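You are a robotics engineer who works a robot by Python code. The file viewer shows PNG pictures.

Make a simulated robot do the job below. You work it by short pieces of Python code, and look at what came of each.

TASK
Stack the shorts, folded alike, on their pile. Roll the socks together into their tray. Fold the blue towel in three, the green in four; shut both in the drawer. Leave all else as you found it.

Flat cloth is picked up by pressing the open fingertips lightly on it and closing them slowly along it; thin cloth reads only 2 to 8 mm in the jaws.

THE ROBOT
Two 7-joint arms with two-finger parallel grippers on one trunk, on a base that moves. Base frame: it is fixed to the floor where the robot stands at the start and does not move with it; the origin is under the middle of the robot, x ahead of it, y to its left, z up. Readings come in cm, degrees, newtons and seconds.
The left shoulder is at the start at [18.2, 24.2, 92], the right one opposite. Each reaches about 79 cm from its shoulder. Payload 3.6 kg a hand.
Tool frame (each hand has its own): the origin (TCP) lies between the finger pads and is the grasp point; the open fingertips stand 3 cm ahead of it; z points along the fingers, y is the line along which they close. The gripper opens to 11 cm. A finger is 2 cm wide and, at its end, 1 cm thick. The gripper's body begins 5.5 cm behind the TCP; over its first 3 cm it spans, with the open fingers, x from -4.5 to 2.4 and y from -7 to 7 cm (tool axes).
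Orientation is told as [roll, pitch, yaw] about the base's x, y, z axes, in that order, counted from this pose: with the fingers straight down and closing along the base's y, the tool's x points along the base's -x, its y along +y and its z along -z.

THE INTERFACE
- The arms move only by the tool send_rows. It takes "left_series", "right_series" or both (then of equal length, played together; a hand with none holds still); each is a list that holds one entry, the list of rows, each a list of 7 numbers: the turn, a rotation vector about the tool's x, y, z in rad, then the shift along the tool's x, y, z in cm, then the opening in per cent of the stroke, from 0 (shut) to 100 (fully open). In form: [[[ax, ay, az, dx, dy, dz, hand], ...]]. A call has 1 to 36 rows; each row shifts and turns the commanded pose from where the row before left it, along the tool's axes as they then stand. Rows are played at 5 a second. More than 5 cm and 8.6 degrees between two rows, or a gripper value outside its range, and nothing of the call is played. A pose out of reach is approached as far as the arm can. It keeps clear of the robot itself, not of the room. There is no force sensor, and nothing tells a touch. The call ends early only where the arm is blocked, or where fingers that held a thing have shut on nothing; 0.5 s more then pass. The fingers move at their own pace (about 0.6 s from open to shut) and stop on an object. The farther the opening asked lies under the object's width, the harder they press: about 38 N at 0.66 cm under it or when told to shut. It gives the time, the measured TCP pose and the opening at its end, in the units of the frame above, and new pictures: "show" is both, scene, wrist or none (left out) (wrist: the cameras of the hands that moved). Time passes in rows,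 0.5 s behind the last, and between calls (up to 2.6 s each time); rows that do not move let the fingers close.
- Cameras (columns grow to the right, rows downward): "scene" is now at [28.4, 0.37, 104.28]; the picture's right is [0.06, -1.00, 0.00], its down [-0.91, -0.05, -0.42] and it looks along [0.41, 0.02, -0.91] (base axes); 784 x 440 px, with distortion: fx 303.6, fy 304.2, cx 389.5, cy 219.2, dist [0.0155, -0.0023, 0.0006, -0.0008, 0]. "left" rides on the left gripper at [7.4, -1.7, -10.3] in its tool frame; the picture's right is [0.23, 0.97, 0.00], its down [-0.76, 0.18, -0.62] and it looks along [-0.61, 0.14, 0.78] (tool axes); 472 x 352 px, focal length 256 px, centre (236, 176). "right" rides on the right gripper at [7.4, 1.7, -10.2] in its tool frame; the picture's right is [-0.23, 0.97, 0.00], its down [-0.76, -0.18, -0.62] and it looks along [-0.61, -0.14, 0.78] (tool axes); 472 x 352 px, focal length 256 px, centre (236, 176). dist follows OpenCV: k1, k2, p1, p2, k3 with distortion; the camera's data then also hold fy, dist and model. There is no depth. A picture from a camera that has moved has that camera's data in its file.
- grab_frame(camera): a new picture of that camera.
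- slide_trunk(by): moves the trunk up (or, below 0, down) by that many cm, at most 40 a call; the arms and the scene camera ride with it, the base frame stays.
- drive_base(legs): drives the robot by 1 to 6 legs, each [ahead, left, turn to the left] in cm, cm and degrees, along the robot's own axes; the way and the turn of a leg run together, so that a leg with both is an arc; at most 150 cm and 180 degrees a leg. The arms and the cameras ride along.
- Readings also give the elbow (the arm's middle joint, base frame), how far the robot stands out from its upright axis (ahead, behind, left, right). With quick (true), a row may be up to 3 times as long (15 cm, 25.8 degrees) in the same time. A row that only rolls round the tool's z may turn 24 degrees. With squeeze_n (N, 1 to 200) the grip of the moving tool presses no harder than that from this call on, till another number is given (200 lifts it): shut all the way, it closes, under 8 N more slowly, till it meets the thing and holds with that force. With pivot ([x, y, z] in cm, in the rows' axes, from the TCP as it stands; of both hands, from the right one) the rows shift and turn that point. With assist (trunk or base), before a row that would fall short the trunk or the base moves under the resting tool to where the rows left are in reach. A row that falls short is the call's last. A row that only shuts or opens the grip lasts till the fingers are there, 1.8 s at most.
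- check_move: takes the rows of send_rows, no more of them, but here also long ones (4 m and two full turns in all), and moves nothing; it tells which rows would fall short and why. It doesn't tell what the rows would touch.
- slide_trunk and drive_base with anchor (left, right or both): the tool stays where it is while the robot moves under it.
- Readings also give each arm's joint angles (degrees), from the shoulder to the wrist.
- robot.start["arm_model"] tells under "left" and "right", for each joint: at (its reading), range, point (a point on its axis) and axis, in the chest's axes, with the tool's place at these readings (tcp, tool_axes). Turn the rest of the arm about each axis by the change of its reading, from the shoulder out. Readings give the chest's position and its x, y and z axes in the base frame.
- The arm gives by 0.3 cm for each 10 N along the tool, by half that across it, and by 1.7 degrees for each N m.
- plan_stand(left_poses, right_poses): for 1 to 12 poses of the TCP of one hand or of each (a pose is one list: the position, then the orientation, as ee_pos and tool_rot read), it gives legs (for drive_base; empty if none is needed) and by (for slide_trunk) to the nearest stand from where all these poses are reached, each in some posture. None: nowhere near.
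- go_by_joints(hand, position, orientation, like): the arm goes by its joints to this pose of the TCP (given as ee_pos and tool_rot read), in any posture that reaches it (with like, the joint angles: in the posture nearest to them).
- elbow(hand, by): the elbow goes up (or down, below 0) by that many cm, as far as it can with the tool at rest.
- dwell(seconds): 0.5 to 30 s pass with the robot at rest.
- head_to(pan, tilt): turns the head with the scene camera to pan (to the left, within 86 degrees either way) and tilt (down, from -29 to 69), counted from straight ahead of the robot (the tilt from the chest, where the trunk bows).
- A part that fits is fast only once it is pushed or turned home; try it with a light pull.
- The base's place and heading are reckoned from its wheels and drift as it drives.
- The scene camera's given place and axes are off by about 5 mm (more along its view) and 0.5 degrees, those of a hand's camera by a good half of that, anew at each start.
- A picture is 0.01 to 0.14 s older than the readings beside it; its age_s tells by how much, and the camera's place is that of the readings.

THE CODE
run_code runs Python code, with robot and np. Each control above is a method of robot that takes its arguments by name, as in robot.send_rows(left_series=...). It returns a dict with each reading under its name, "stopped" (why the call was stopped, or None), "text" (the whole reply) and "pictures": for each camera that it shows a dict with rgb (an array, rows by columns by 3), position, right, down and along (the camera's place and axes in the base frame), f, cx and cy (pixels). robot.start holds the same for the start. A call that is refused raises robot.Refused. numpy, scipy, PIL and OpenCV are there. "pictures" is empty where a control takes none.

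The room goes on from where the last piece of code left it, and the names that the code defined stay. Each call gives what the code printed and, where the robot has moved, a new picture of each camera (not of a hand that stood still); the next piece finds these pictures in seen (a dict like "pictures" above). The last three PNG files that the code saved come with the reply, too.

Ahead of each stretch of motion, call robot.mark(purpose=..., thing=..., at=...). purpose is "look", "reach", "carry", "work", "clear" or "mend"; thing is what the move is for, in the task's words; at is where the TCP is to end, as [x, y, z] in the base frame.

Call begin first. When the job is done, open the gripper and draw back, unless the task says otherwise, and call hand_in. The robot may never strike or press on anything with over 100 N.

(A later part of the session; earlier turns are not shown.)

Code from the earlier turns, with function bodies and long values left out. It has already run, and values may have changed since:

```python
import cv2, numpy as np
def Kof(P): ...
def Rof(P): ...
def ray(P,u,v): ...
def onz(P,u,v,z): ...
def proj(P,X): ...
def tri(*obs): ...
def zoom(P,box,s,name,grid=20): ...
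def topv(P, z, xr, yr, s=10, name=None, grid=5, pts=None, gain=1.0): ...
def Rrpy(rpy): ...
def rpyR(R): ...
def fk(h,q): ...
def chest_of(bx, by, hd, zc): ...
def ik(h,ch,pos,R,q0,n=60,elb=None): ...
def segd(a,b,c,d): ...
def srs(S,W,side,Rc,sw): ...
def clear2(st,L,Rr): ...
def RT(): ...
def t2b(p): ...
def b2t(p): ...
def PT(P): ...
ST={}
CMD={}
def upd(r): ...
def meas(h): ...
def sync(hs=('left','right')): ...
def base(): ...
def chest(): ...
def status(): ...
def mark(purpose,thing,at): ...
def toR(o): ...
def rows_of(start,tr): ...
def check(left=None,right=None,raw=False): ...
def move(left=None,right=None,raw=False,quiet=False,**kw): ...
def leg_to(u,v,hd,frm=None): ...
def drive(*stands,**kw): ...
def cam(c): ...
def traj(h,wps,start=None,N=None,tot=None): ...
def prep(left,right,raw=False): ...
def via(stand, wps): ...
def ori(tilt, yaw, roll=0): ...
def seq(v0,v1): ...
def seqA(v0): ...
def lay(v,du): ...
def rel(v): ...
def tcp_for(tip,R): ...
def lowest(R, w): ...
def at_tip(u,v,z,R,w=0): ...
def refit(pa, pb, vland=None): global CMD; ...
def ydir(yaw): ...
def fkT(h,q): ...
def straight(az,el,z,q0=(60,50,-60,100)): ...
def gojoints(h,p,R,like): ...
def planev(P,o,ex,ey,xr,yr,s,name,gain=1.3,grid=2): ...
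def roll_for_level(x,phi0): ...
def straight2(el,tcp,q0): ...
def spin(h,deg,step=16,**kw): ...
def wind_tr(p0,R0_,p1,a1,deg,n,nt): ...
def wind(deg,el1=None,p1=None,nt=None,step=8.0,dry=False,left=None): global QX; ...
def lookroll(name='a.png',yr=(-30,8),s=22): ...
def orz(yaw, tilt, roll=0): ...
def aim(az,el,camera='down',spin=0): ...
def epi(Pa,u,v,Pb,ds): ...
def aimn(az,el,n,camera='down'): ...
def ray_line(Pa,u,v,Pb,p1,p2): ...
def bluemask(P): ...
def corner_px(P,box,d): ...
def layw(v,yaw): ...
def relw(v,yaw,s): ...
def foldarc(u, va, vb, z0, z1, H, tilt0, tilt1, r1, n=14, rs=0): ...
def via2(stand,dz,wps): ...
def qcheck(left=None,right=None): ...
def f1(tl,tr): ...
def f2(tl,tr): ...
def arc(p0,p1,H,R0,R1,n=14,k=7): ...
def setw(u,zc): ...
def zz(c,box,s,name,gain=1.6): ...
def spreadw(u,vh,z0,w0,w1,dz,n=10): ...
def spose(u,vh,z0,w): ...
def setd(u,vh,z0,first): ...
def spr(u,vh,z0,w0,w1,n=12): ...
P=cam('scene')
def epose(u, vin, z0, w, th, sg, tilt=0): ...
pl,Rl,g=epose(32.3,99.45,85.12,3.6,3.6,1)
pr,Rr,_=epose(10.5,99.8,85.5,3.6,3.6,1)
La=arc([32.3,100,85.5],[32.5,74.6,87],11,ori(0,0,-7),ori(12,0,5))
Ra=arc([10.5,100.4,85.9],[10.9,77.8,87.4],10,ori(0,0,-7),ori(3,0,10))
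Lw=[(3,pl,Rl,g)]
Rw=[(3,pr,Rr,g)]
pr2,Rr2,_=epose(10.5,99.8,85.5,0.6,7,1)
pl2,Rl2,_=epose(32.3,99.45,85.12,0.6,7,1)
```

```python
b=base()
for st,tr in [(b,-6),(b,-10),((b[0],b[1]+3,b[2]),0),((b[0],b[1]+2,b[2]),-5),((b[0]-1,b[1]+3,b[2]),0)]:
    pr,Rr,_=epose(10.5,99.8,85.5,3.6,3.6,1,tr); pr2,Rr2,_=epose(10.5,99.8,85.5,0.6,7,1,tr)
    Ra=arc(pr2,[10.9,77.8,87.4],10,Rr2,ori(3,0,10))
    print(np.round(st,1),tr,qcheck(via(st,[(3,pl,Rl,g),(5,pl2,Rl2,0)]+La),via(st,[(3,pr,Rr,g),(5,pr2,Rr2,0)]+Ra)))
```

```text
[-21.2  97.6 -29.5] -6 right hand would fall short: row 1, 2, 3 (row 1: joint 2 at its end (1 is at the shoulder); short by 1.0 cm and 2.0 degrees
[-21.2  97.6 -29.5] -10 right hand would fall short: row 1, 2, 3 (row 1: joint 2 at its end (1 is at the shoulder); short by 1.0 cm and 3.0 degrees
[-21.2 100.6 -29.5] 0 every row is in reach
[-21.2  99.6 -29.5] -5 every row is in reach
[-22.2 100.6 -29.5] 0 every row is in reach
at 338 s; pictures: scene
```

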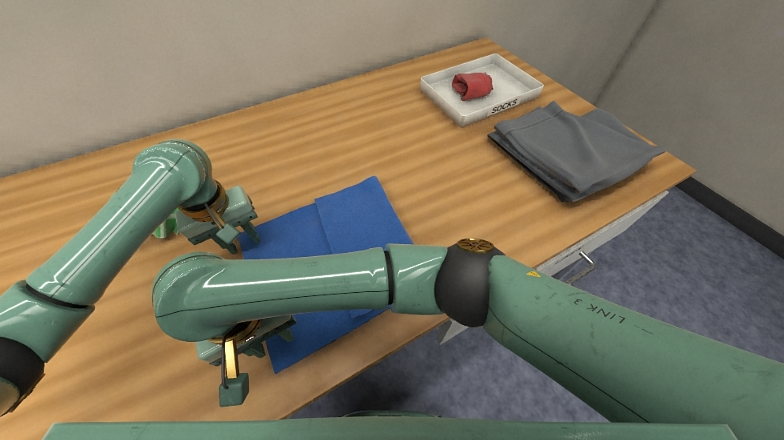

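```python
mark('reach','blue towel',[21.4,101.6,85.3])
drive((b[0],b[1]+3.3,b[2]),anchor='both')
for h in('left','right'):
    Q=cam(h); p=meas(h)[0]; topv(Q,82.5,(p[0]-8,p[0]+6),(92,110),35,h+'.png',grid=1,gain=1.4)
pr,Rr,_=epose(10.5,99.8,85.5,3.6,3.6,1); pr2,Rr2,_=epose(10.5,99.8,85.5,0.6,7,1)
Ra=arc(pr2,[10.9,77.8,87.4],10,Rr2,ori(3,0,10))
print(qcheck([(3,pl,Rl,g),(5,pl2,Rl2,0)]+La,[(3,pr,Rr,g),(5,pr2,Rr2,0)]+Ra))
```

```text
t 339.3 stopped None base [-21.52 101.06 -29.44] chest z 122.51
  left [ 32.3  101.39  86.56] [-3.4  -0.2   0.06] grip 3.6 err [0. 0. 0.] q [34.3, 34.9, -30.5, 99.7, 91.3, -127.8, 107.3]
  right [ 10.49 101.56  87.71] [-2.6   0.   -0.14] grip 3.6 err [0. 0. 0.] q [59.6, -17.6, -89.8, 84.0, 95.5, -123.6, 112.5]
every row is in reach
at 339 s; pictures: scene, left.png, right.png
```

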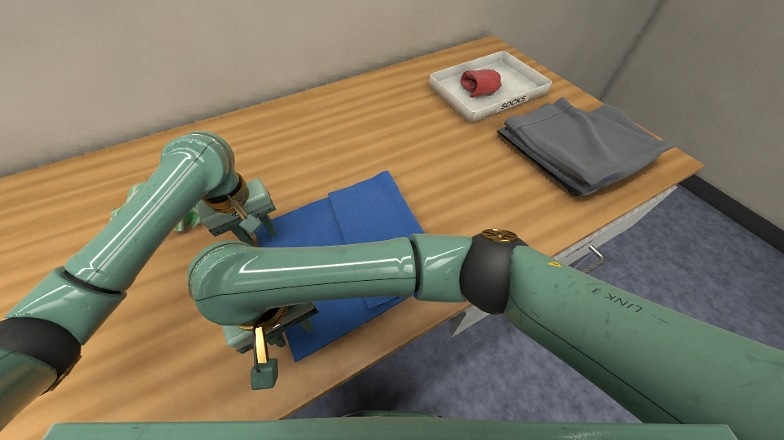

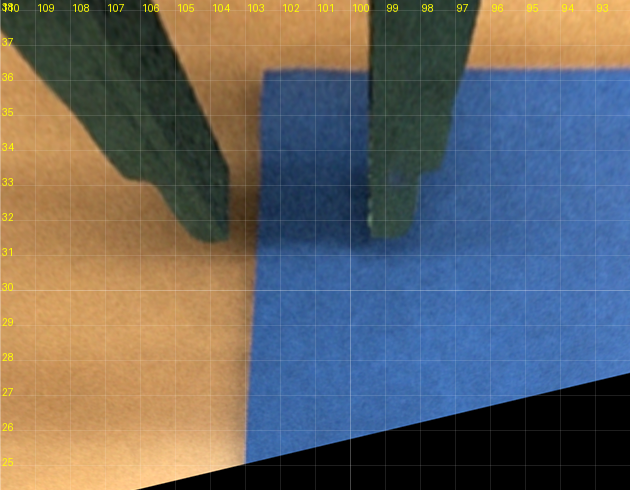

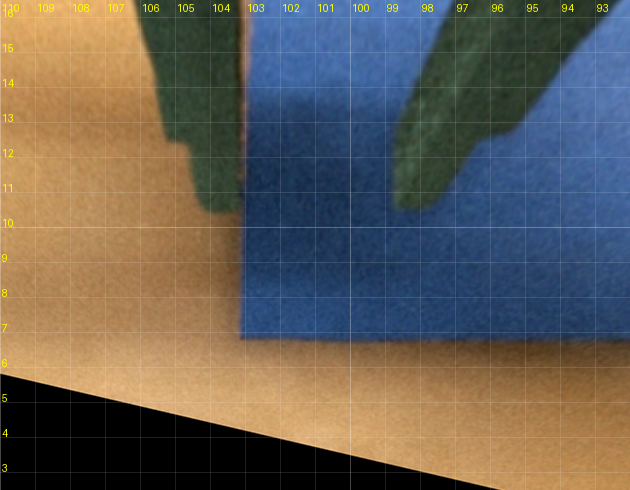

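```python
pr,Rr,_=epose(10.5,99.95,85.5,3.6,3.6,1)
move(left=[(3,pl,Rl,g)],right=[(3,pr,Rr,g)])
def eclose(u,vin,z0,sg,w0=3.6,tilt=0,n=8):
    out=[]
    for w in np.linspace(w0,0.5,5)[1:]:
        th=3.6+(7-3.6)*(w0-w)/(w0-0.5); p,R,gg=epose(u,vin,z0,w,th,sg,tilt); out.append((n/4,p,R,gg if w>0.6 else 0))
    return out+[(2,None,None,0)]
el=meas('left')[0][2]-CMD['left'][0][2]; er=meas('right')[0][2]-CMD['right'][0][2]; print(el,er)
if el>0.12 and er>0.12:
    mark('work','blue towel',[21.4,100.3,85.3])
    move(left=eclose(32.3,99.45,85.12+el-0.3,1),right=eclose(10.5,99.95,85.5+er-0.3,1))
for h in('left','right'): zz(h,(100,20,380,230),2.5,h+'.png')
```

```text
t 340.3 stopped None base [-21.51 101.04 -29.44] chest z 122.53
  left [ 32.27 101.43  85.36] [-3.7  -0.4   0.06] grip 3.6 err [-0.03 -0.01  0.35] q [32.9, 34.2, -30.1, 98.3, 88.1, -125.0, 104.2]
  right [ 10.45 101.94  85.73] [-4.    0.    0.06] grip 3.6 err [-0.05 -0.    0.34] q [57.5, -18.9, -91.5, 80.0, 91.9, -121.5, 109.9]
0.35302293515275096 0.34302293515276006
t 342.4 stopped None base [-21.51 101.05 -29.44] chest z 122.51
  left [ 32.33 100.1   85.42] [-7.1   0.    0.06] grip 0.58 err [0.03 0.03 0.28] q [32.8, 33.0, -29.0, 97.8, 87.0, -121.8, 101.8]
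  right [ 10.48 100.72  85.76] [-6.7   0.1  -0.04] grip 0.58 err [-0.02  0.16  0.25] q [59.0, -18.4, -92.5, 80.5, 94.1, -123.9, 112.0]
at 342 s; pictures: scene, right, left, left.png, right.png
```

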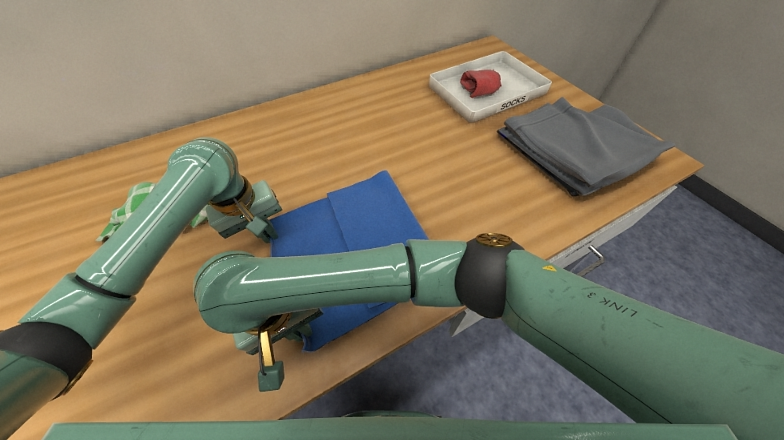

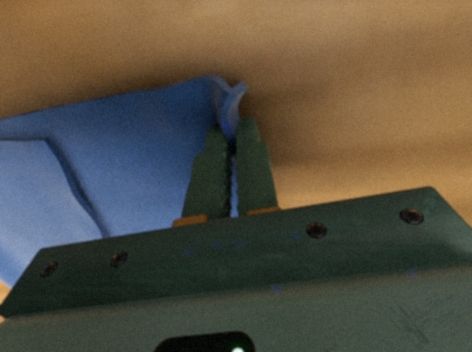

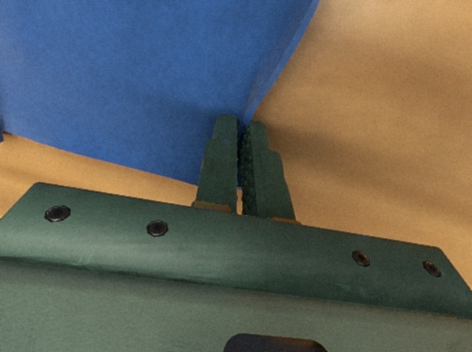

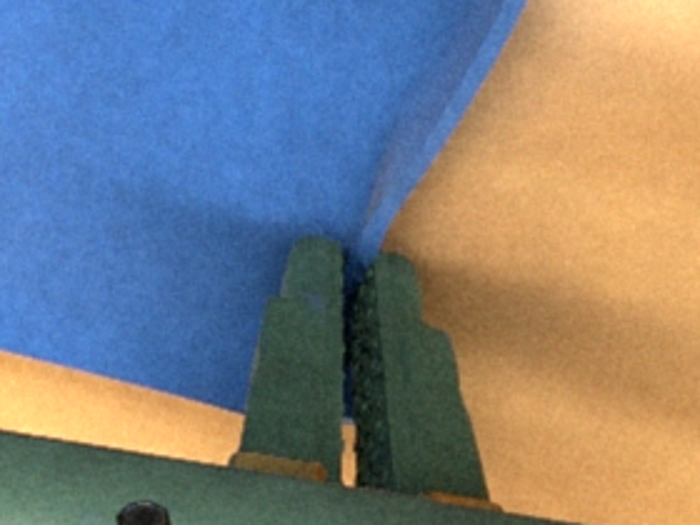

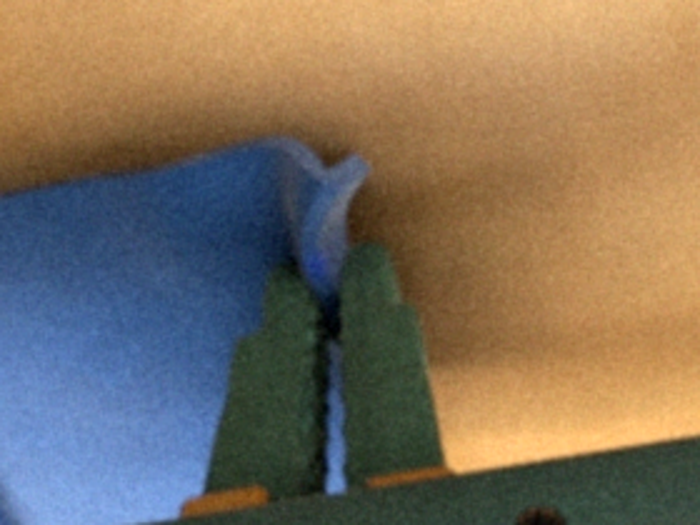

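```python
La=arc([32.3,100.07,85.45],[32.6,73.9,86.8],10.8,CMD['left'][1],ori(14,0,10),n=16)
Ra=arc([10.5,100.6,85.8],[10.7,77.0,87.2],9.6,CMD['right'][1],ori(3,0,14),n=16)
s=qcheck(La,Ra); print(s)
if 'every row' in s:
    mark('work','blue towel',[21.6,75.5,87])
    move(left=La,right=Ra)
P=cam('scene'); topv(P,83,(-5,50),(55,115),12,'t.png');
for h in('left','right'):
    Q=cam(h); p=meas(h)[0]; topv(Q,83.1,(p[0]-9,p[0]+9),(64,94),25,h+'.png',grid=1,gain=1.5)
```

```text
every row is in reach
t 346.4 stopped None base [-21.51 101.05 -29.44] chest z 122.6
  left [32.52 74.07 87.01] [ 10.   -14.    -2.54] grip 0.54 err [-0.08  0.17  0.21] q [77.1, -23.3, -68.7, 5.4, 68.6, -91.0, 89.1]
  right [10.73 76.89 87.32] [14.1  -3.1  -0.64] grip 0.54 err [ 0.03 -0.11  0.12] q [46.6, 23.0, -59.2, 104.5, 94.7, -114.9, 73.3]
at 346 s; pictures: scene, right, left, t.png, left.png, right.png
```

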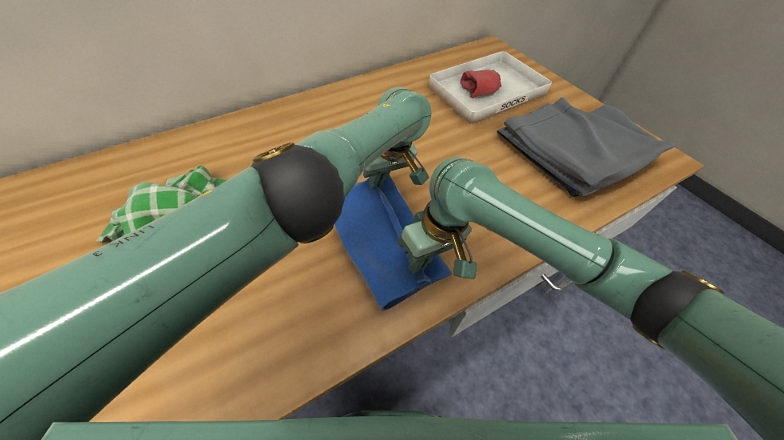

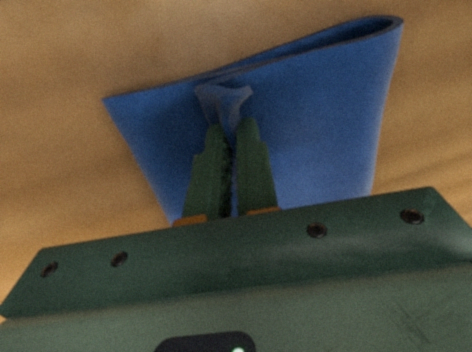

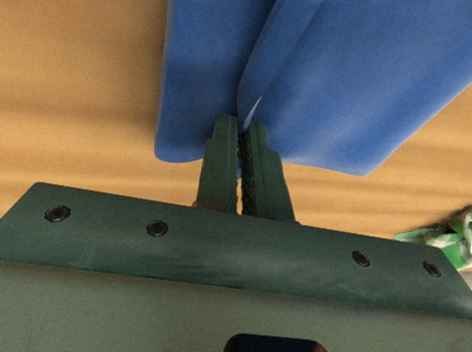

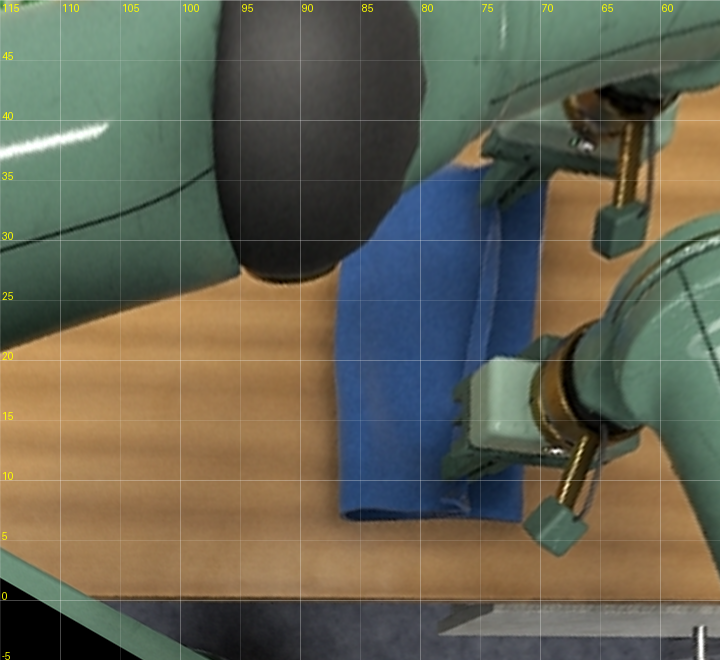

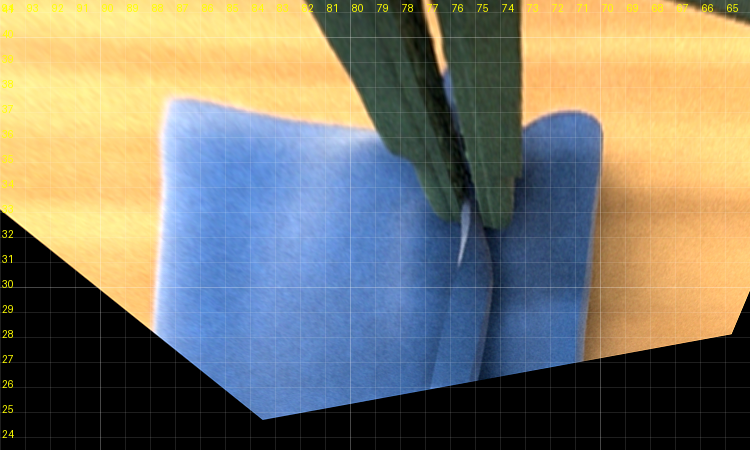

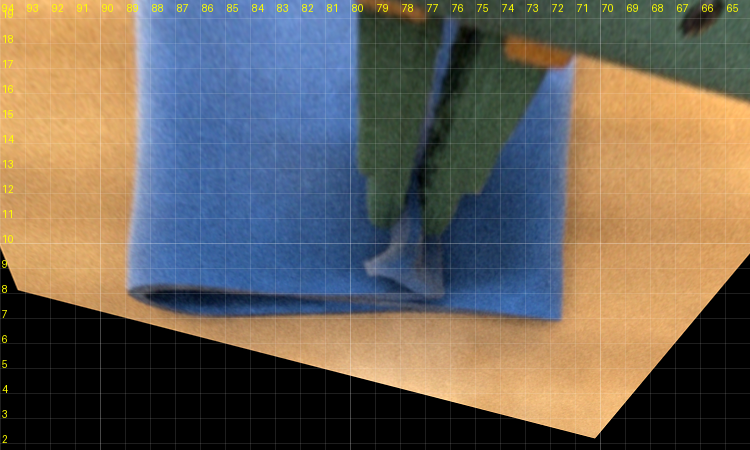

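```python
sync(['left'])
Lw=[(3,[32.4,73.2,87.2],ori(15,0,2),32),(3,[32,71.8,88.6],ori(18,0,-6),36),(4,[30,76,95],ori(15,0,-6),36)]
Rw=[(3,[10.7,75.8,87.6],ori(3,0,8),32),(3,[10.7,73.8,89],ori(3,0,2),36),(4,[10,70,96],ori(3,0,0),36)]
s=qcheck(Lw,Rw); print(s)
if 'every row' in s:
    mark('clear','blue towel',[20,73,95])
    move(left=Lw,right=Rw)
P=cam('scene'); topv(P,83,(-5,50),(55,115),12,'t.png');
for h in('left','right'):
    Q=cam(h); p=meas(h)[0]; topv(Q,83.1,(p[0]-9,p[0]+11),(64,94),25,h+'.png',grid=1,gain=1.5)
```

```text
every row is in reach
t 350.0 stopped None base [-21.51 101.05 -29.44] chest z 122.46
  left [30.08 75.73 94.86] [ -4.9  -14.8    1.36] grip 3.85 err [ 0.08 -0.27 -0.14] q [53.0, -9.1, -31.4, 72.8, 55.7, -133.8, 112.3]
  right [10.01 70.05 95.99] [ 0.2  -3.1   0.06] grip 3.85 err [ 0.01  0.05 -0.01] q [63.9, 30.8, -64.7, 112.7, 111.6, -130.6, 89.4]
at 350 s; pictures: scene, right, left, t.png, left.png, right.png
```

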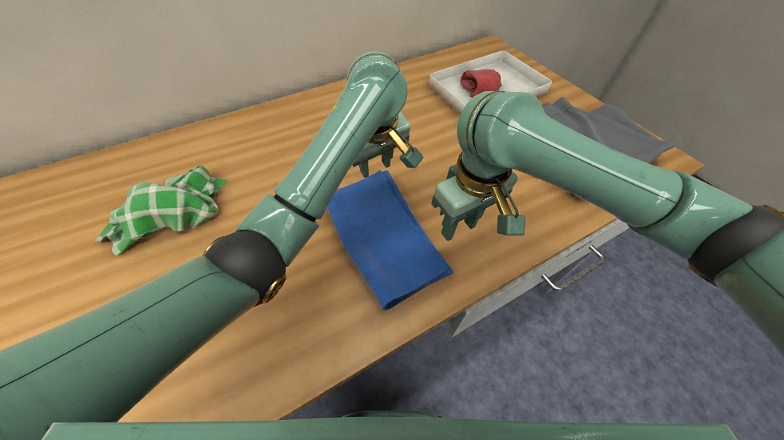

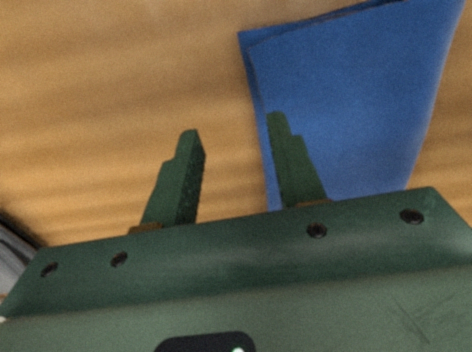

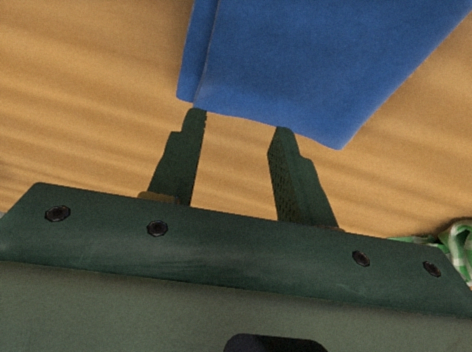

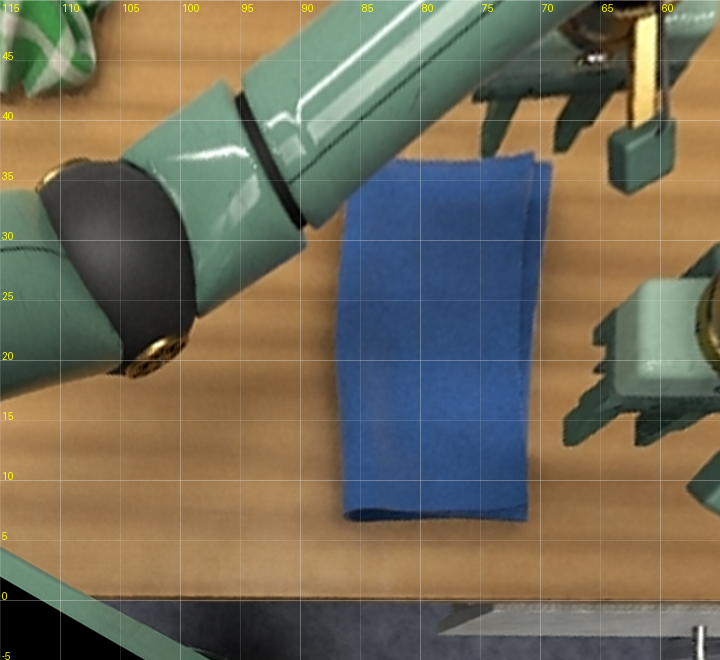

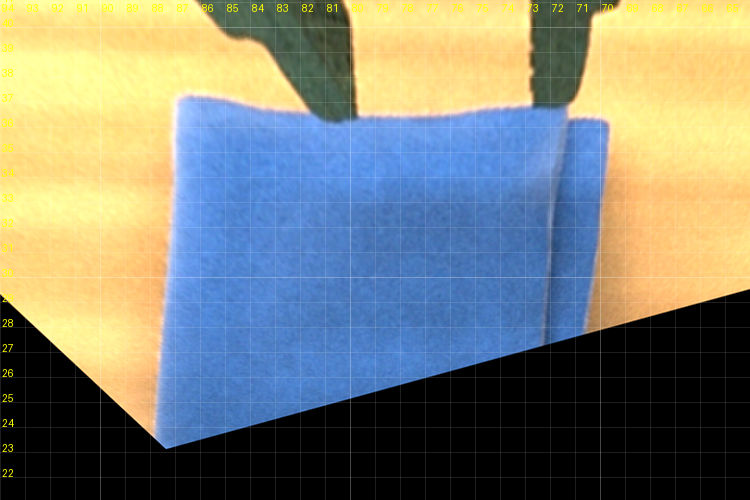

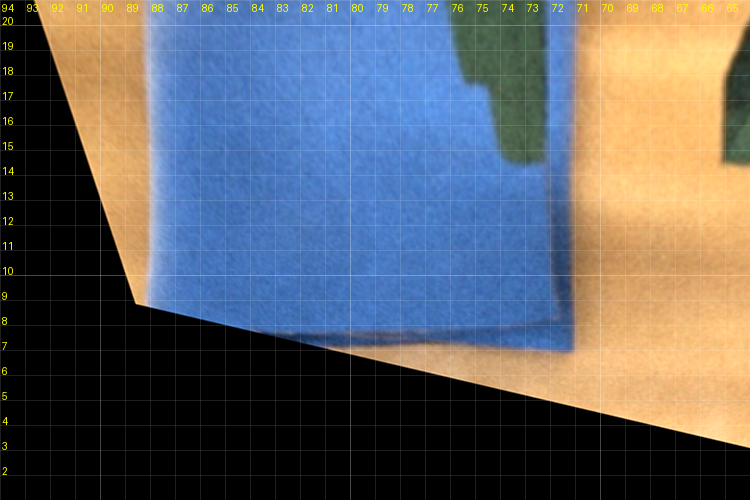

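```python
P0=cam('scene'); zz(P0,(80,140,250,275),6,'a.png',1.2)
mark('look','green towel',CMD['left'][0])
upd(robot.head_to(pan=48,tilt=42))
P=cam('scene'); c=proj(P,np.array([[51,118,84.]]))[0]; print(c)
zz(P,(int(c[0]-85),int(c[1]-60),int(c[0]+85),int(c[1]+60)),6,'b.png',1.2)
topv(P,82.5,(35,70),(98,138),24,'t.png',grid=2);
```

```text
[396.72 217.53]
at 352 s; pictures: scene, a.png, b.png, t.png
```

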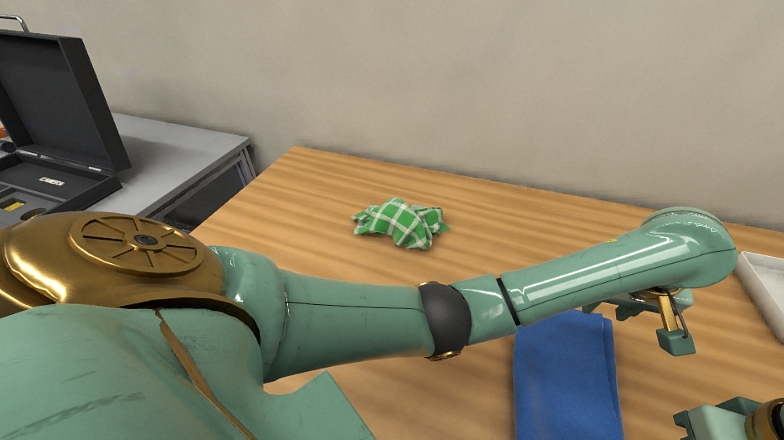

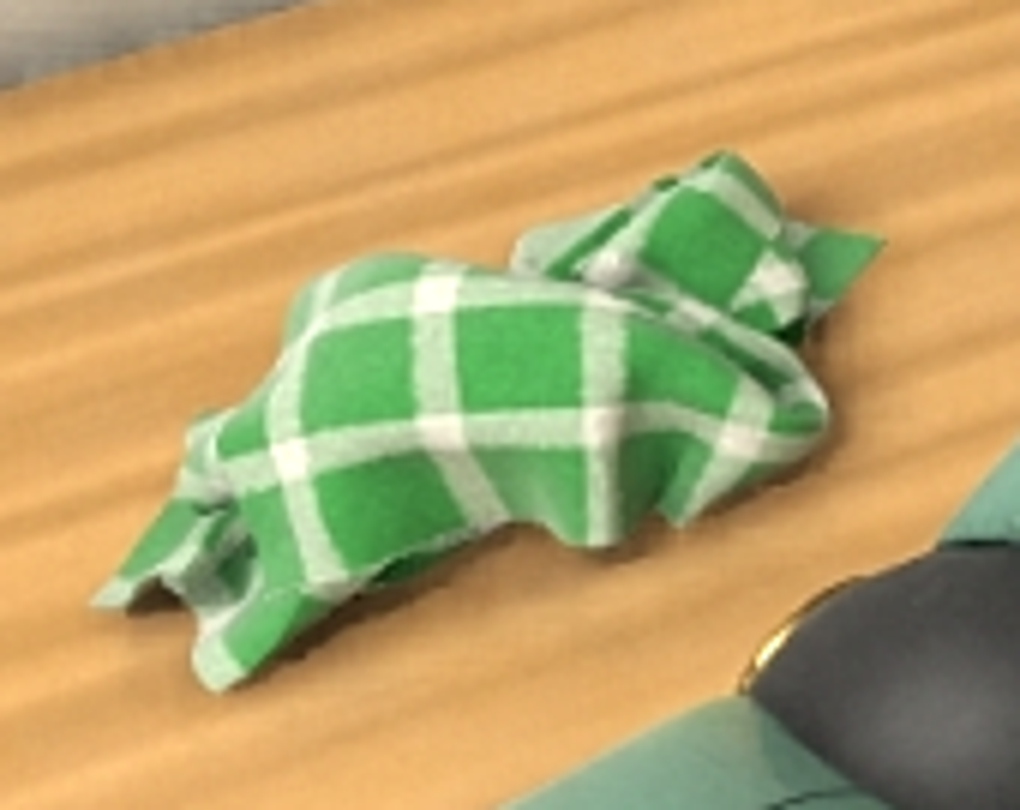

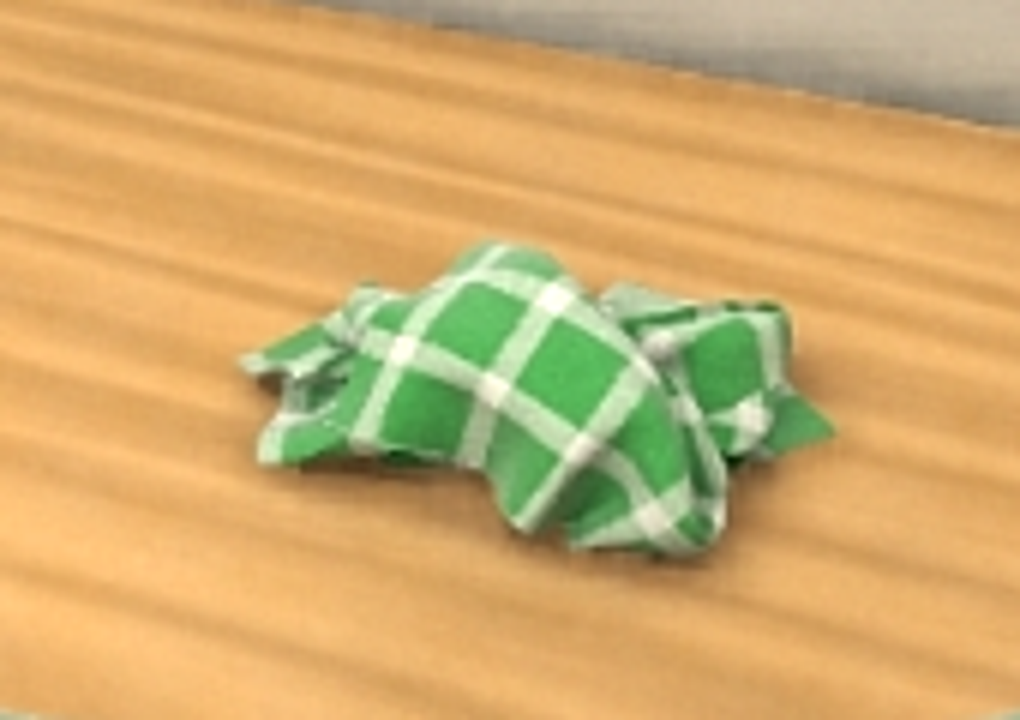

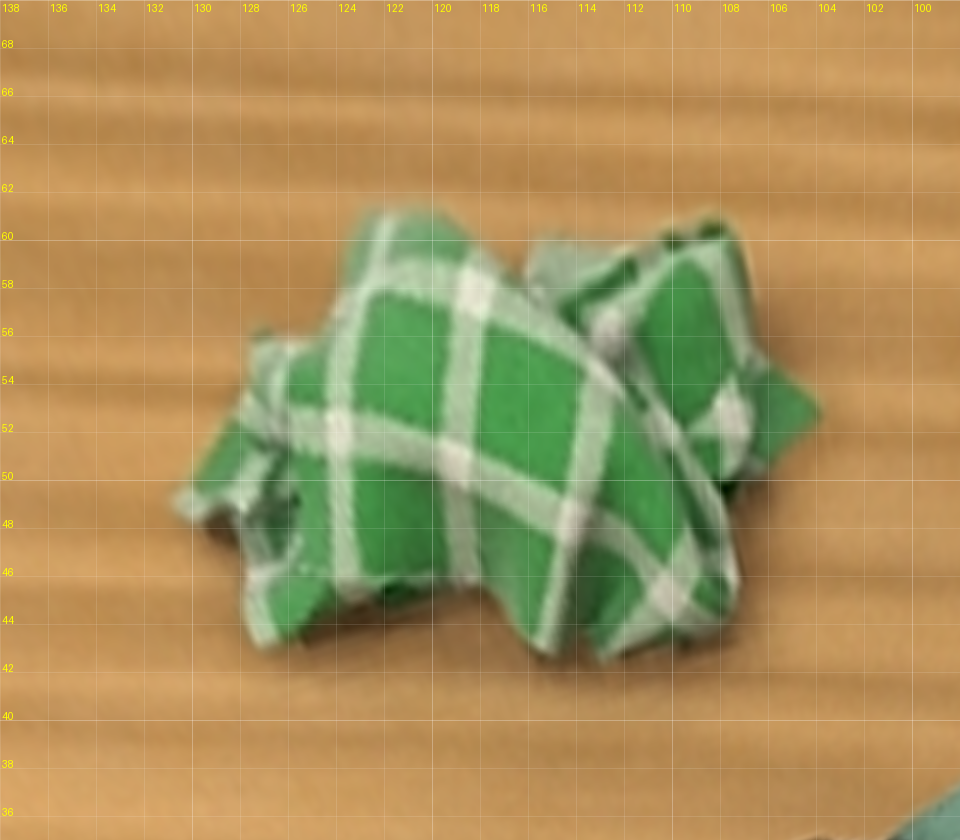

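```python
mark('reach','green towel',[45,116,95])
drive((-18.8,116,0))
upd(robot.head_to(pan=0,tilt=50))
print(b2t(ST['chest position']))
P=cam('scene'); topv(P,82.4,(-5,70),(60,170),8,'t.png');
zz('left',(0,0,472,352),2,'left.png',1.3);
```

```text
t 353.7 stopped None base [-18.2  116.09  -0.74] chest z 122.48
  left [ 38.83 119.03  94.89] [ -4.9  -14.8   30.16] grip 3.85 err [0. 0. 0.] q [52.9, -9.1, -31.3, 72.9, 55.8, -134.0, 112.3]
  right [ 24.01 104.42  95.99] [ 0.2  -3.1  28.96] grip 3.85 err [0. 0. 0.] q [64.0, 30.7, -64.8, 112.6, 111.6, -130.6, 89.4]
[-14.2  116.23 122.46]
at 355 s; pictures: scene, right, left, t.png, left.png
```

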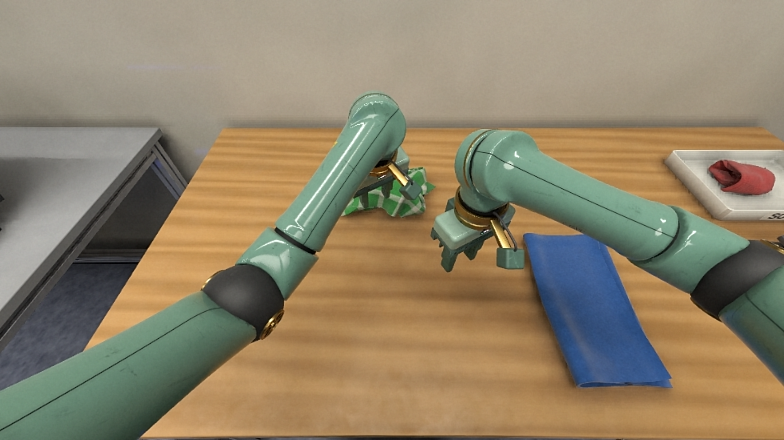

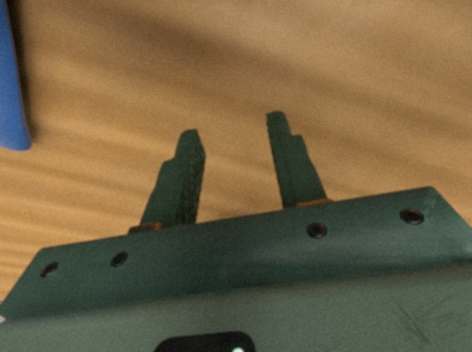

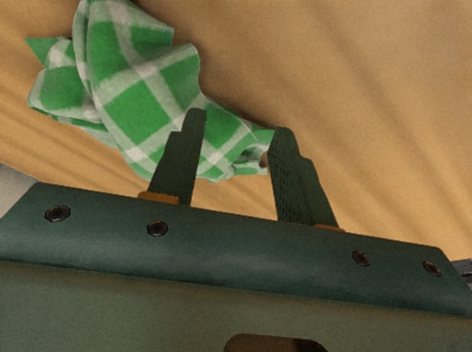

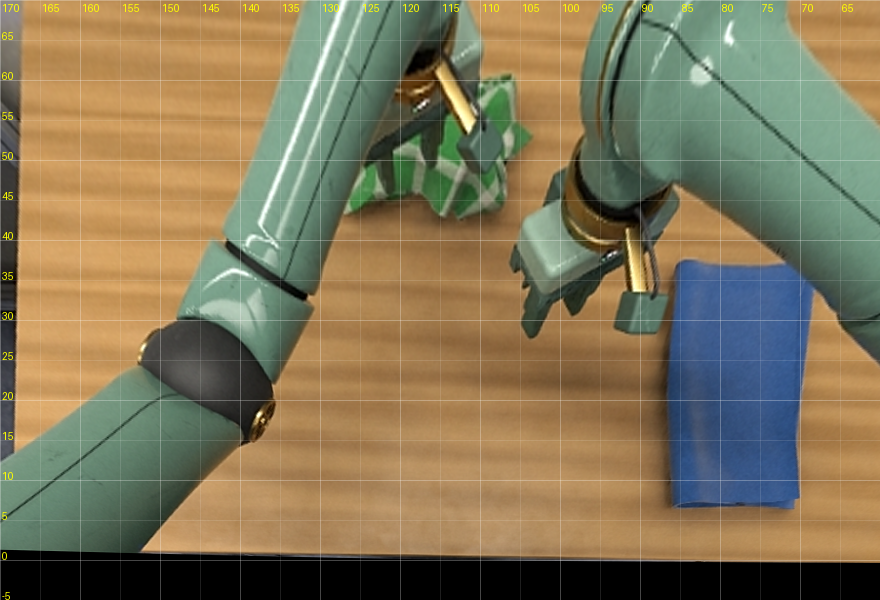

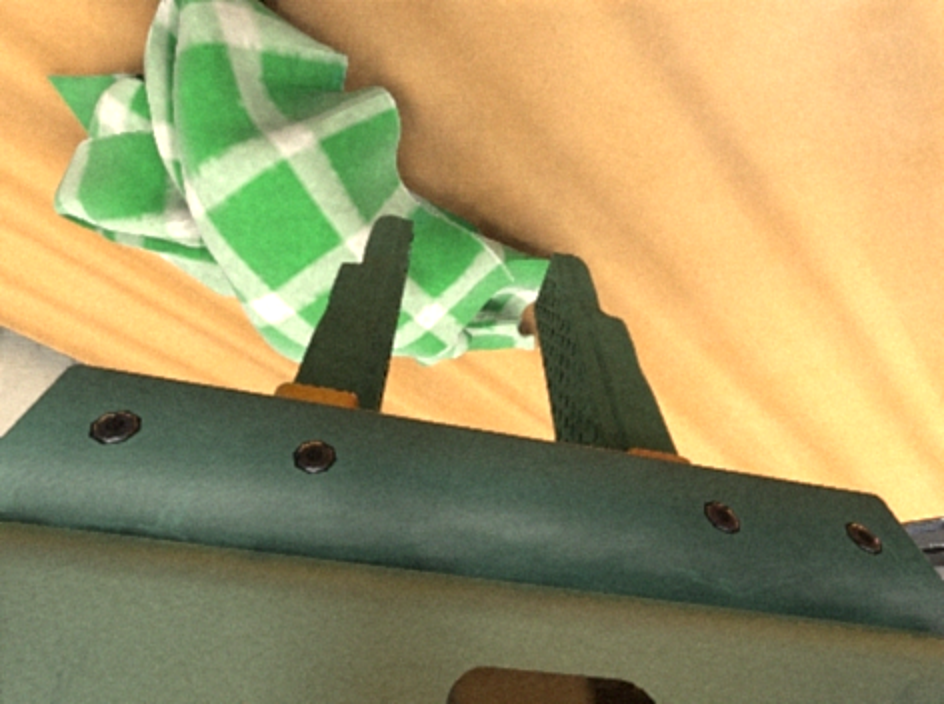

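```python
def pose6(p,R): return [float(x) for x in np.r_[t2b(p),rpyR(RT()@R)]]
for Rr_,nm in[(ori(0,0),'0,0'),(ori(20,0),'20,0'),(ori(30,0),'30,0'),(ori(20,180),'20,180'),(ori(0,90),'0,90')]:
    r=robot.plan_stand(left_poses=[pose6([44,127,85.4],ori(10,0))],right_poses=[pose6([53,105,85.4],Rr_)]); print(nm,r['text'])
```

```text
0,0 legs: []
by: -30.0
20,0 legs: []
by: -30.0
30,0 legs: []
by: -30.0
20,180 legs: []
by: -30.0
0,90 legs: []
by: -30.0
at 355 s; pictures: scene
```

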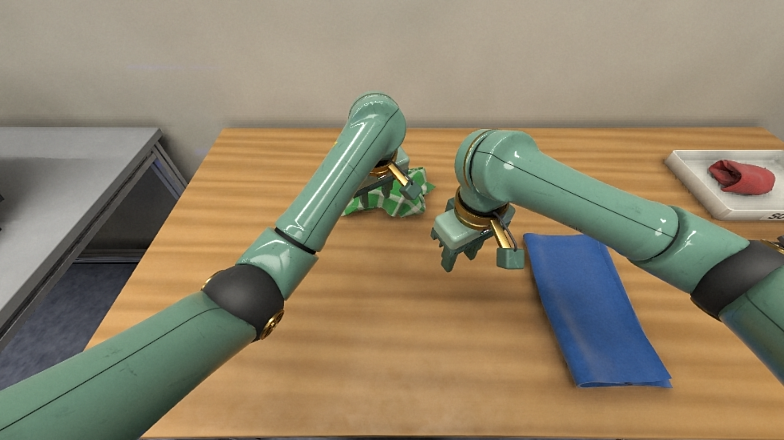

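```python
Lw=[(10,[40,129,102],ori(15,0),36)]
Rw=[(10,[49,104.5,102],ori(25,0),33)]
s=qcheck(Lw,Rw); print(s)
if 'every row' in s:
    mark('reach','green towel',[45,116,92])
    move(left=Lw,right=Rw,quiet=True)
    upd(robot.slide_trunk(by=-10)); sync(); status(); print(chest()[0],ST['stands out'])
P=cam('scene'); c=proj(P,np.array([[51,118,84.]]))[0]
zz(P,(int(c[0]-85),int(c[1]-60),int(c[0]+85),int(c[1]+60)),6,'b.png',1.2)
for h in('left','right'): zz(h,(0,0,472,250),2.2,h+'.png',1.3)
```

```text
every row is in reach
t 359.9 stopped None base [-18.21 116.05  -0.74] chest z 112.4
  left [ 39.94 128.91  92.14] [  0.2  -15.3    0.16] grip 3.85 err [0. 0. 0.] q [79.1, 26.1, -60.6, 94.5, 101.0, -126.6, 101.8]
  right [ 48.95 104.34  92.19] [ -0.2  -25.    -0.14] grip 3.56 err [0. 0. 0.] q [70.1, 5.1, -34.9, 73.0, 63.9, -121.3, 72.6]
[-10.9  116.24 112.4 ] [70.0, 32.0, 43.0, 33.0]
at 360 s; pictures: scene, right, left, b.png, left.png, right.png
```

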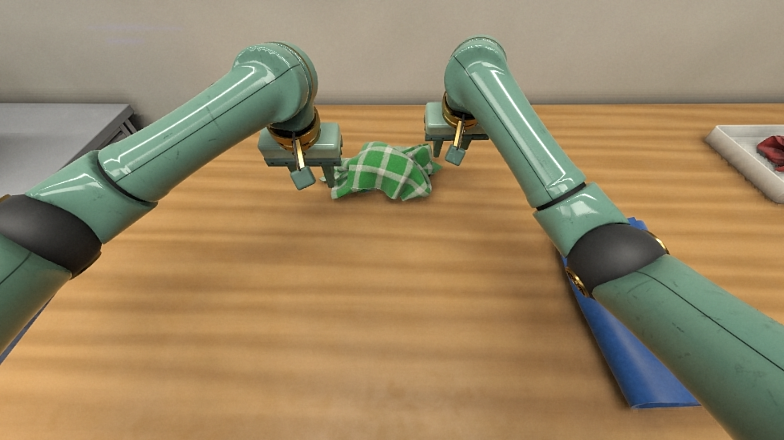

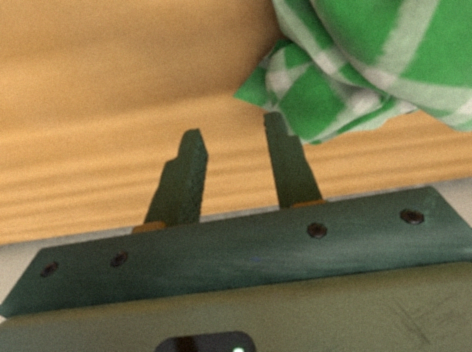

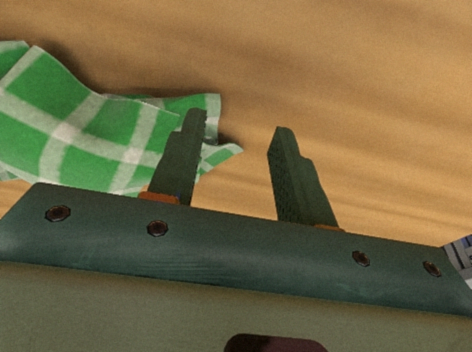

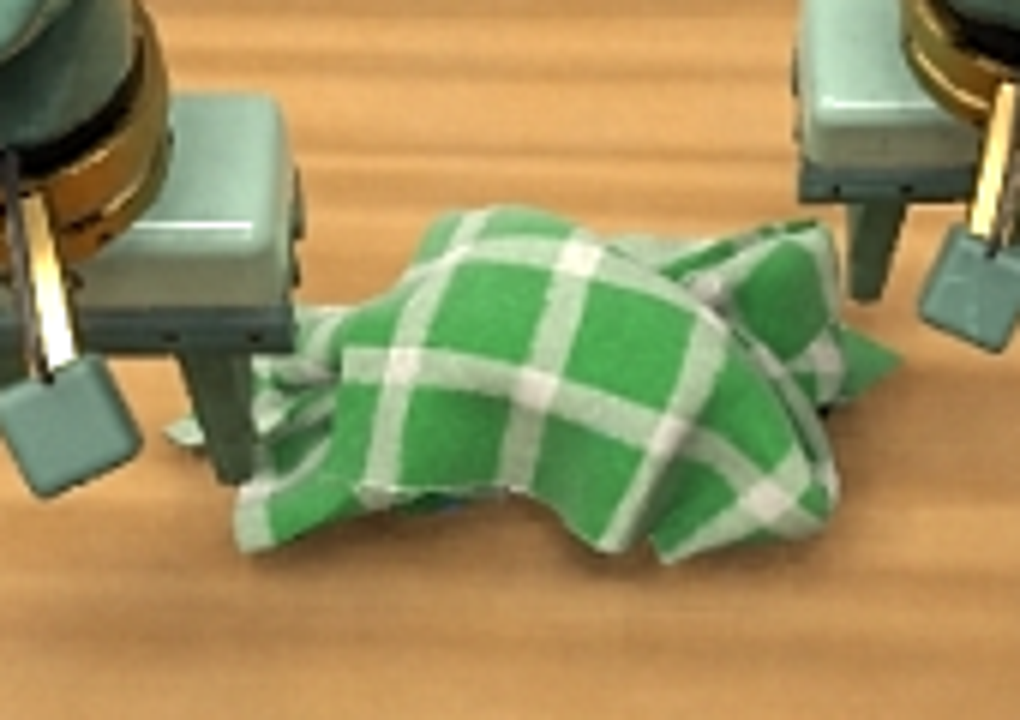

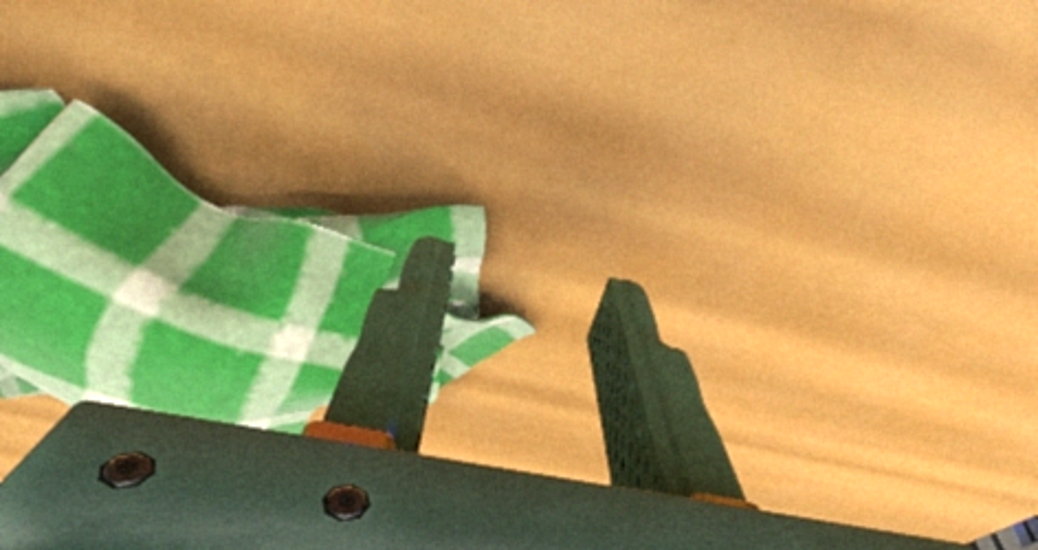

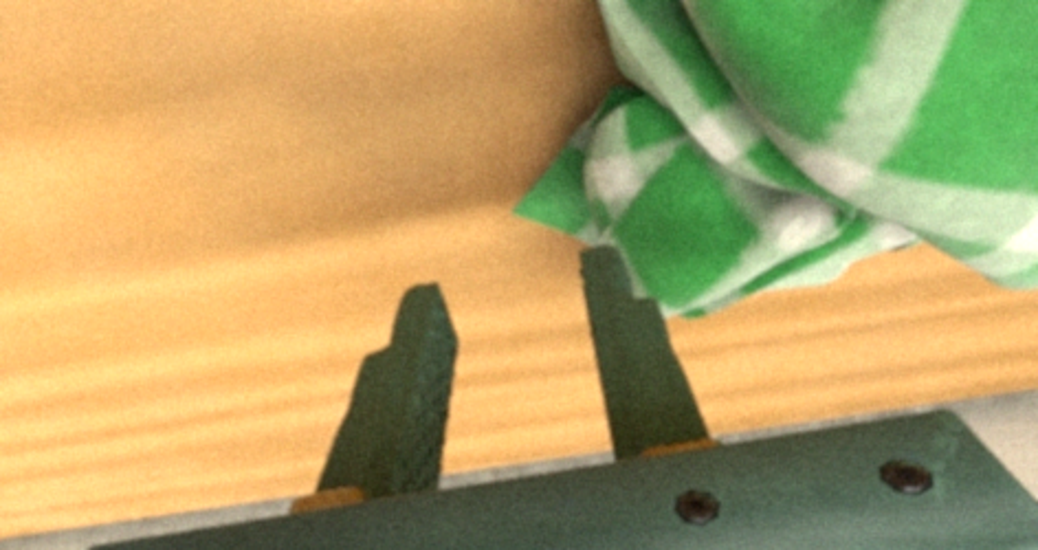

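```python
PL=cam('left'); PR=cam('right')
x0,y0=int(c[0]-85),int(c[1]-60)
def sp(x,y): return (P,x0+x/6-0.5,y0+y/6-0.5)
def wp(Q,x,y): return (Q,x/2.2-0.5,y/2.2-0.5)
print('D tip',tri(sp(241,550),wp(PL,485,207)), onz(PL,485/2.2,207/2.2,82.4))
print('D stripe in',tri(sp(270,549),wp(PL,452,206)))
print('D stripe far',tri(sp(240,490),wp(PL,480,285)))
print('pale tip',tri(sp(163,433),wp(PL,534,330)))
print('top edge stripe',tri(sp(378,493),wp(PL,330,232)))
print('C tip',tri(sp(903,358),wp(PR,513,210)), onz(PR,513/2.2,210/2.2,82.4))
topv(PL,82.6,(38,54),(118,136),45,'left.png',grid=1,gain=1.3); topv(PR,82.5,(44,62),(98,116),45,'right.png',grid=1,gain=1.3);
zz(PL,(130,70,260,190),7,'a.png',1.3);
```

```text
D tip (array([ 43.89, 127.63,  81.52]), [0.35297092030827415, 0.35297092030823635]) [ 42.95 127.88  82.4 ]
D stripe in (array([ 44.01, 126.5 ,  81.58]), [0.18938648738413713, 0.18938648738412694])
D stripe far (array([ 50.38, 128.54,  78.54]), [0.06605778367060616, 0.06605778367057188])
pale tip (array([ 54.58, 132.29,  77.31]), [0.19026681235812462, 0.19026681235811085])
top edge stripe (array([ 44.45, 122.52,  83.87]), [0.08250000183386094, 0.08250000183384865])
C tip (array([ 54.47, 103.53,  81.56]), [0.4316042138272508, 0.4316042138272879]) [ 54.13 103.95  82.4 ]
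at 360 s; pictures: left.png, right.png, a.png
```

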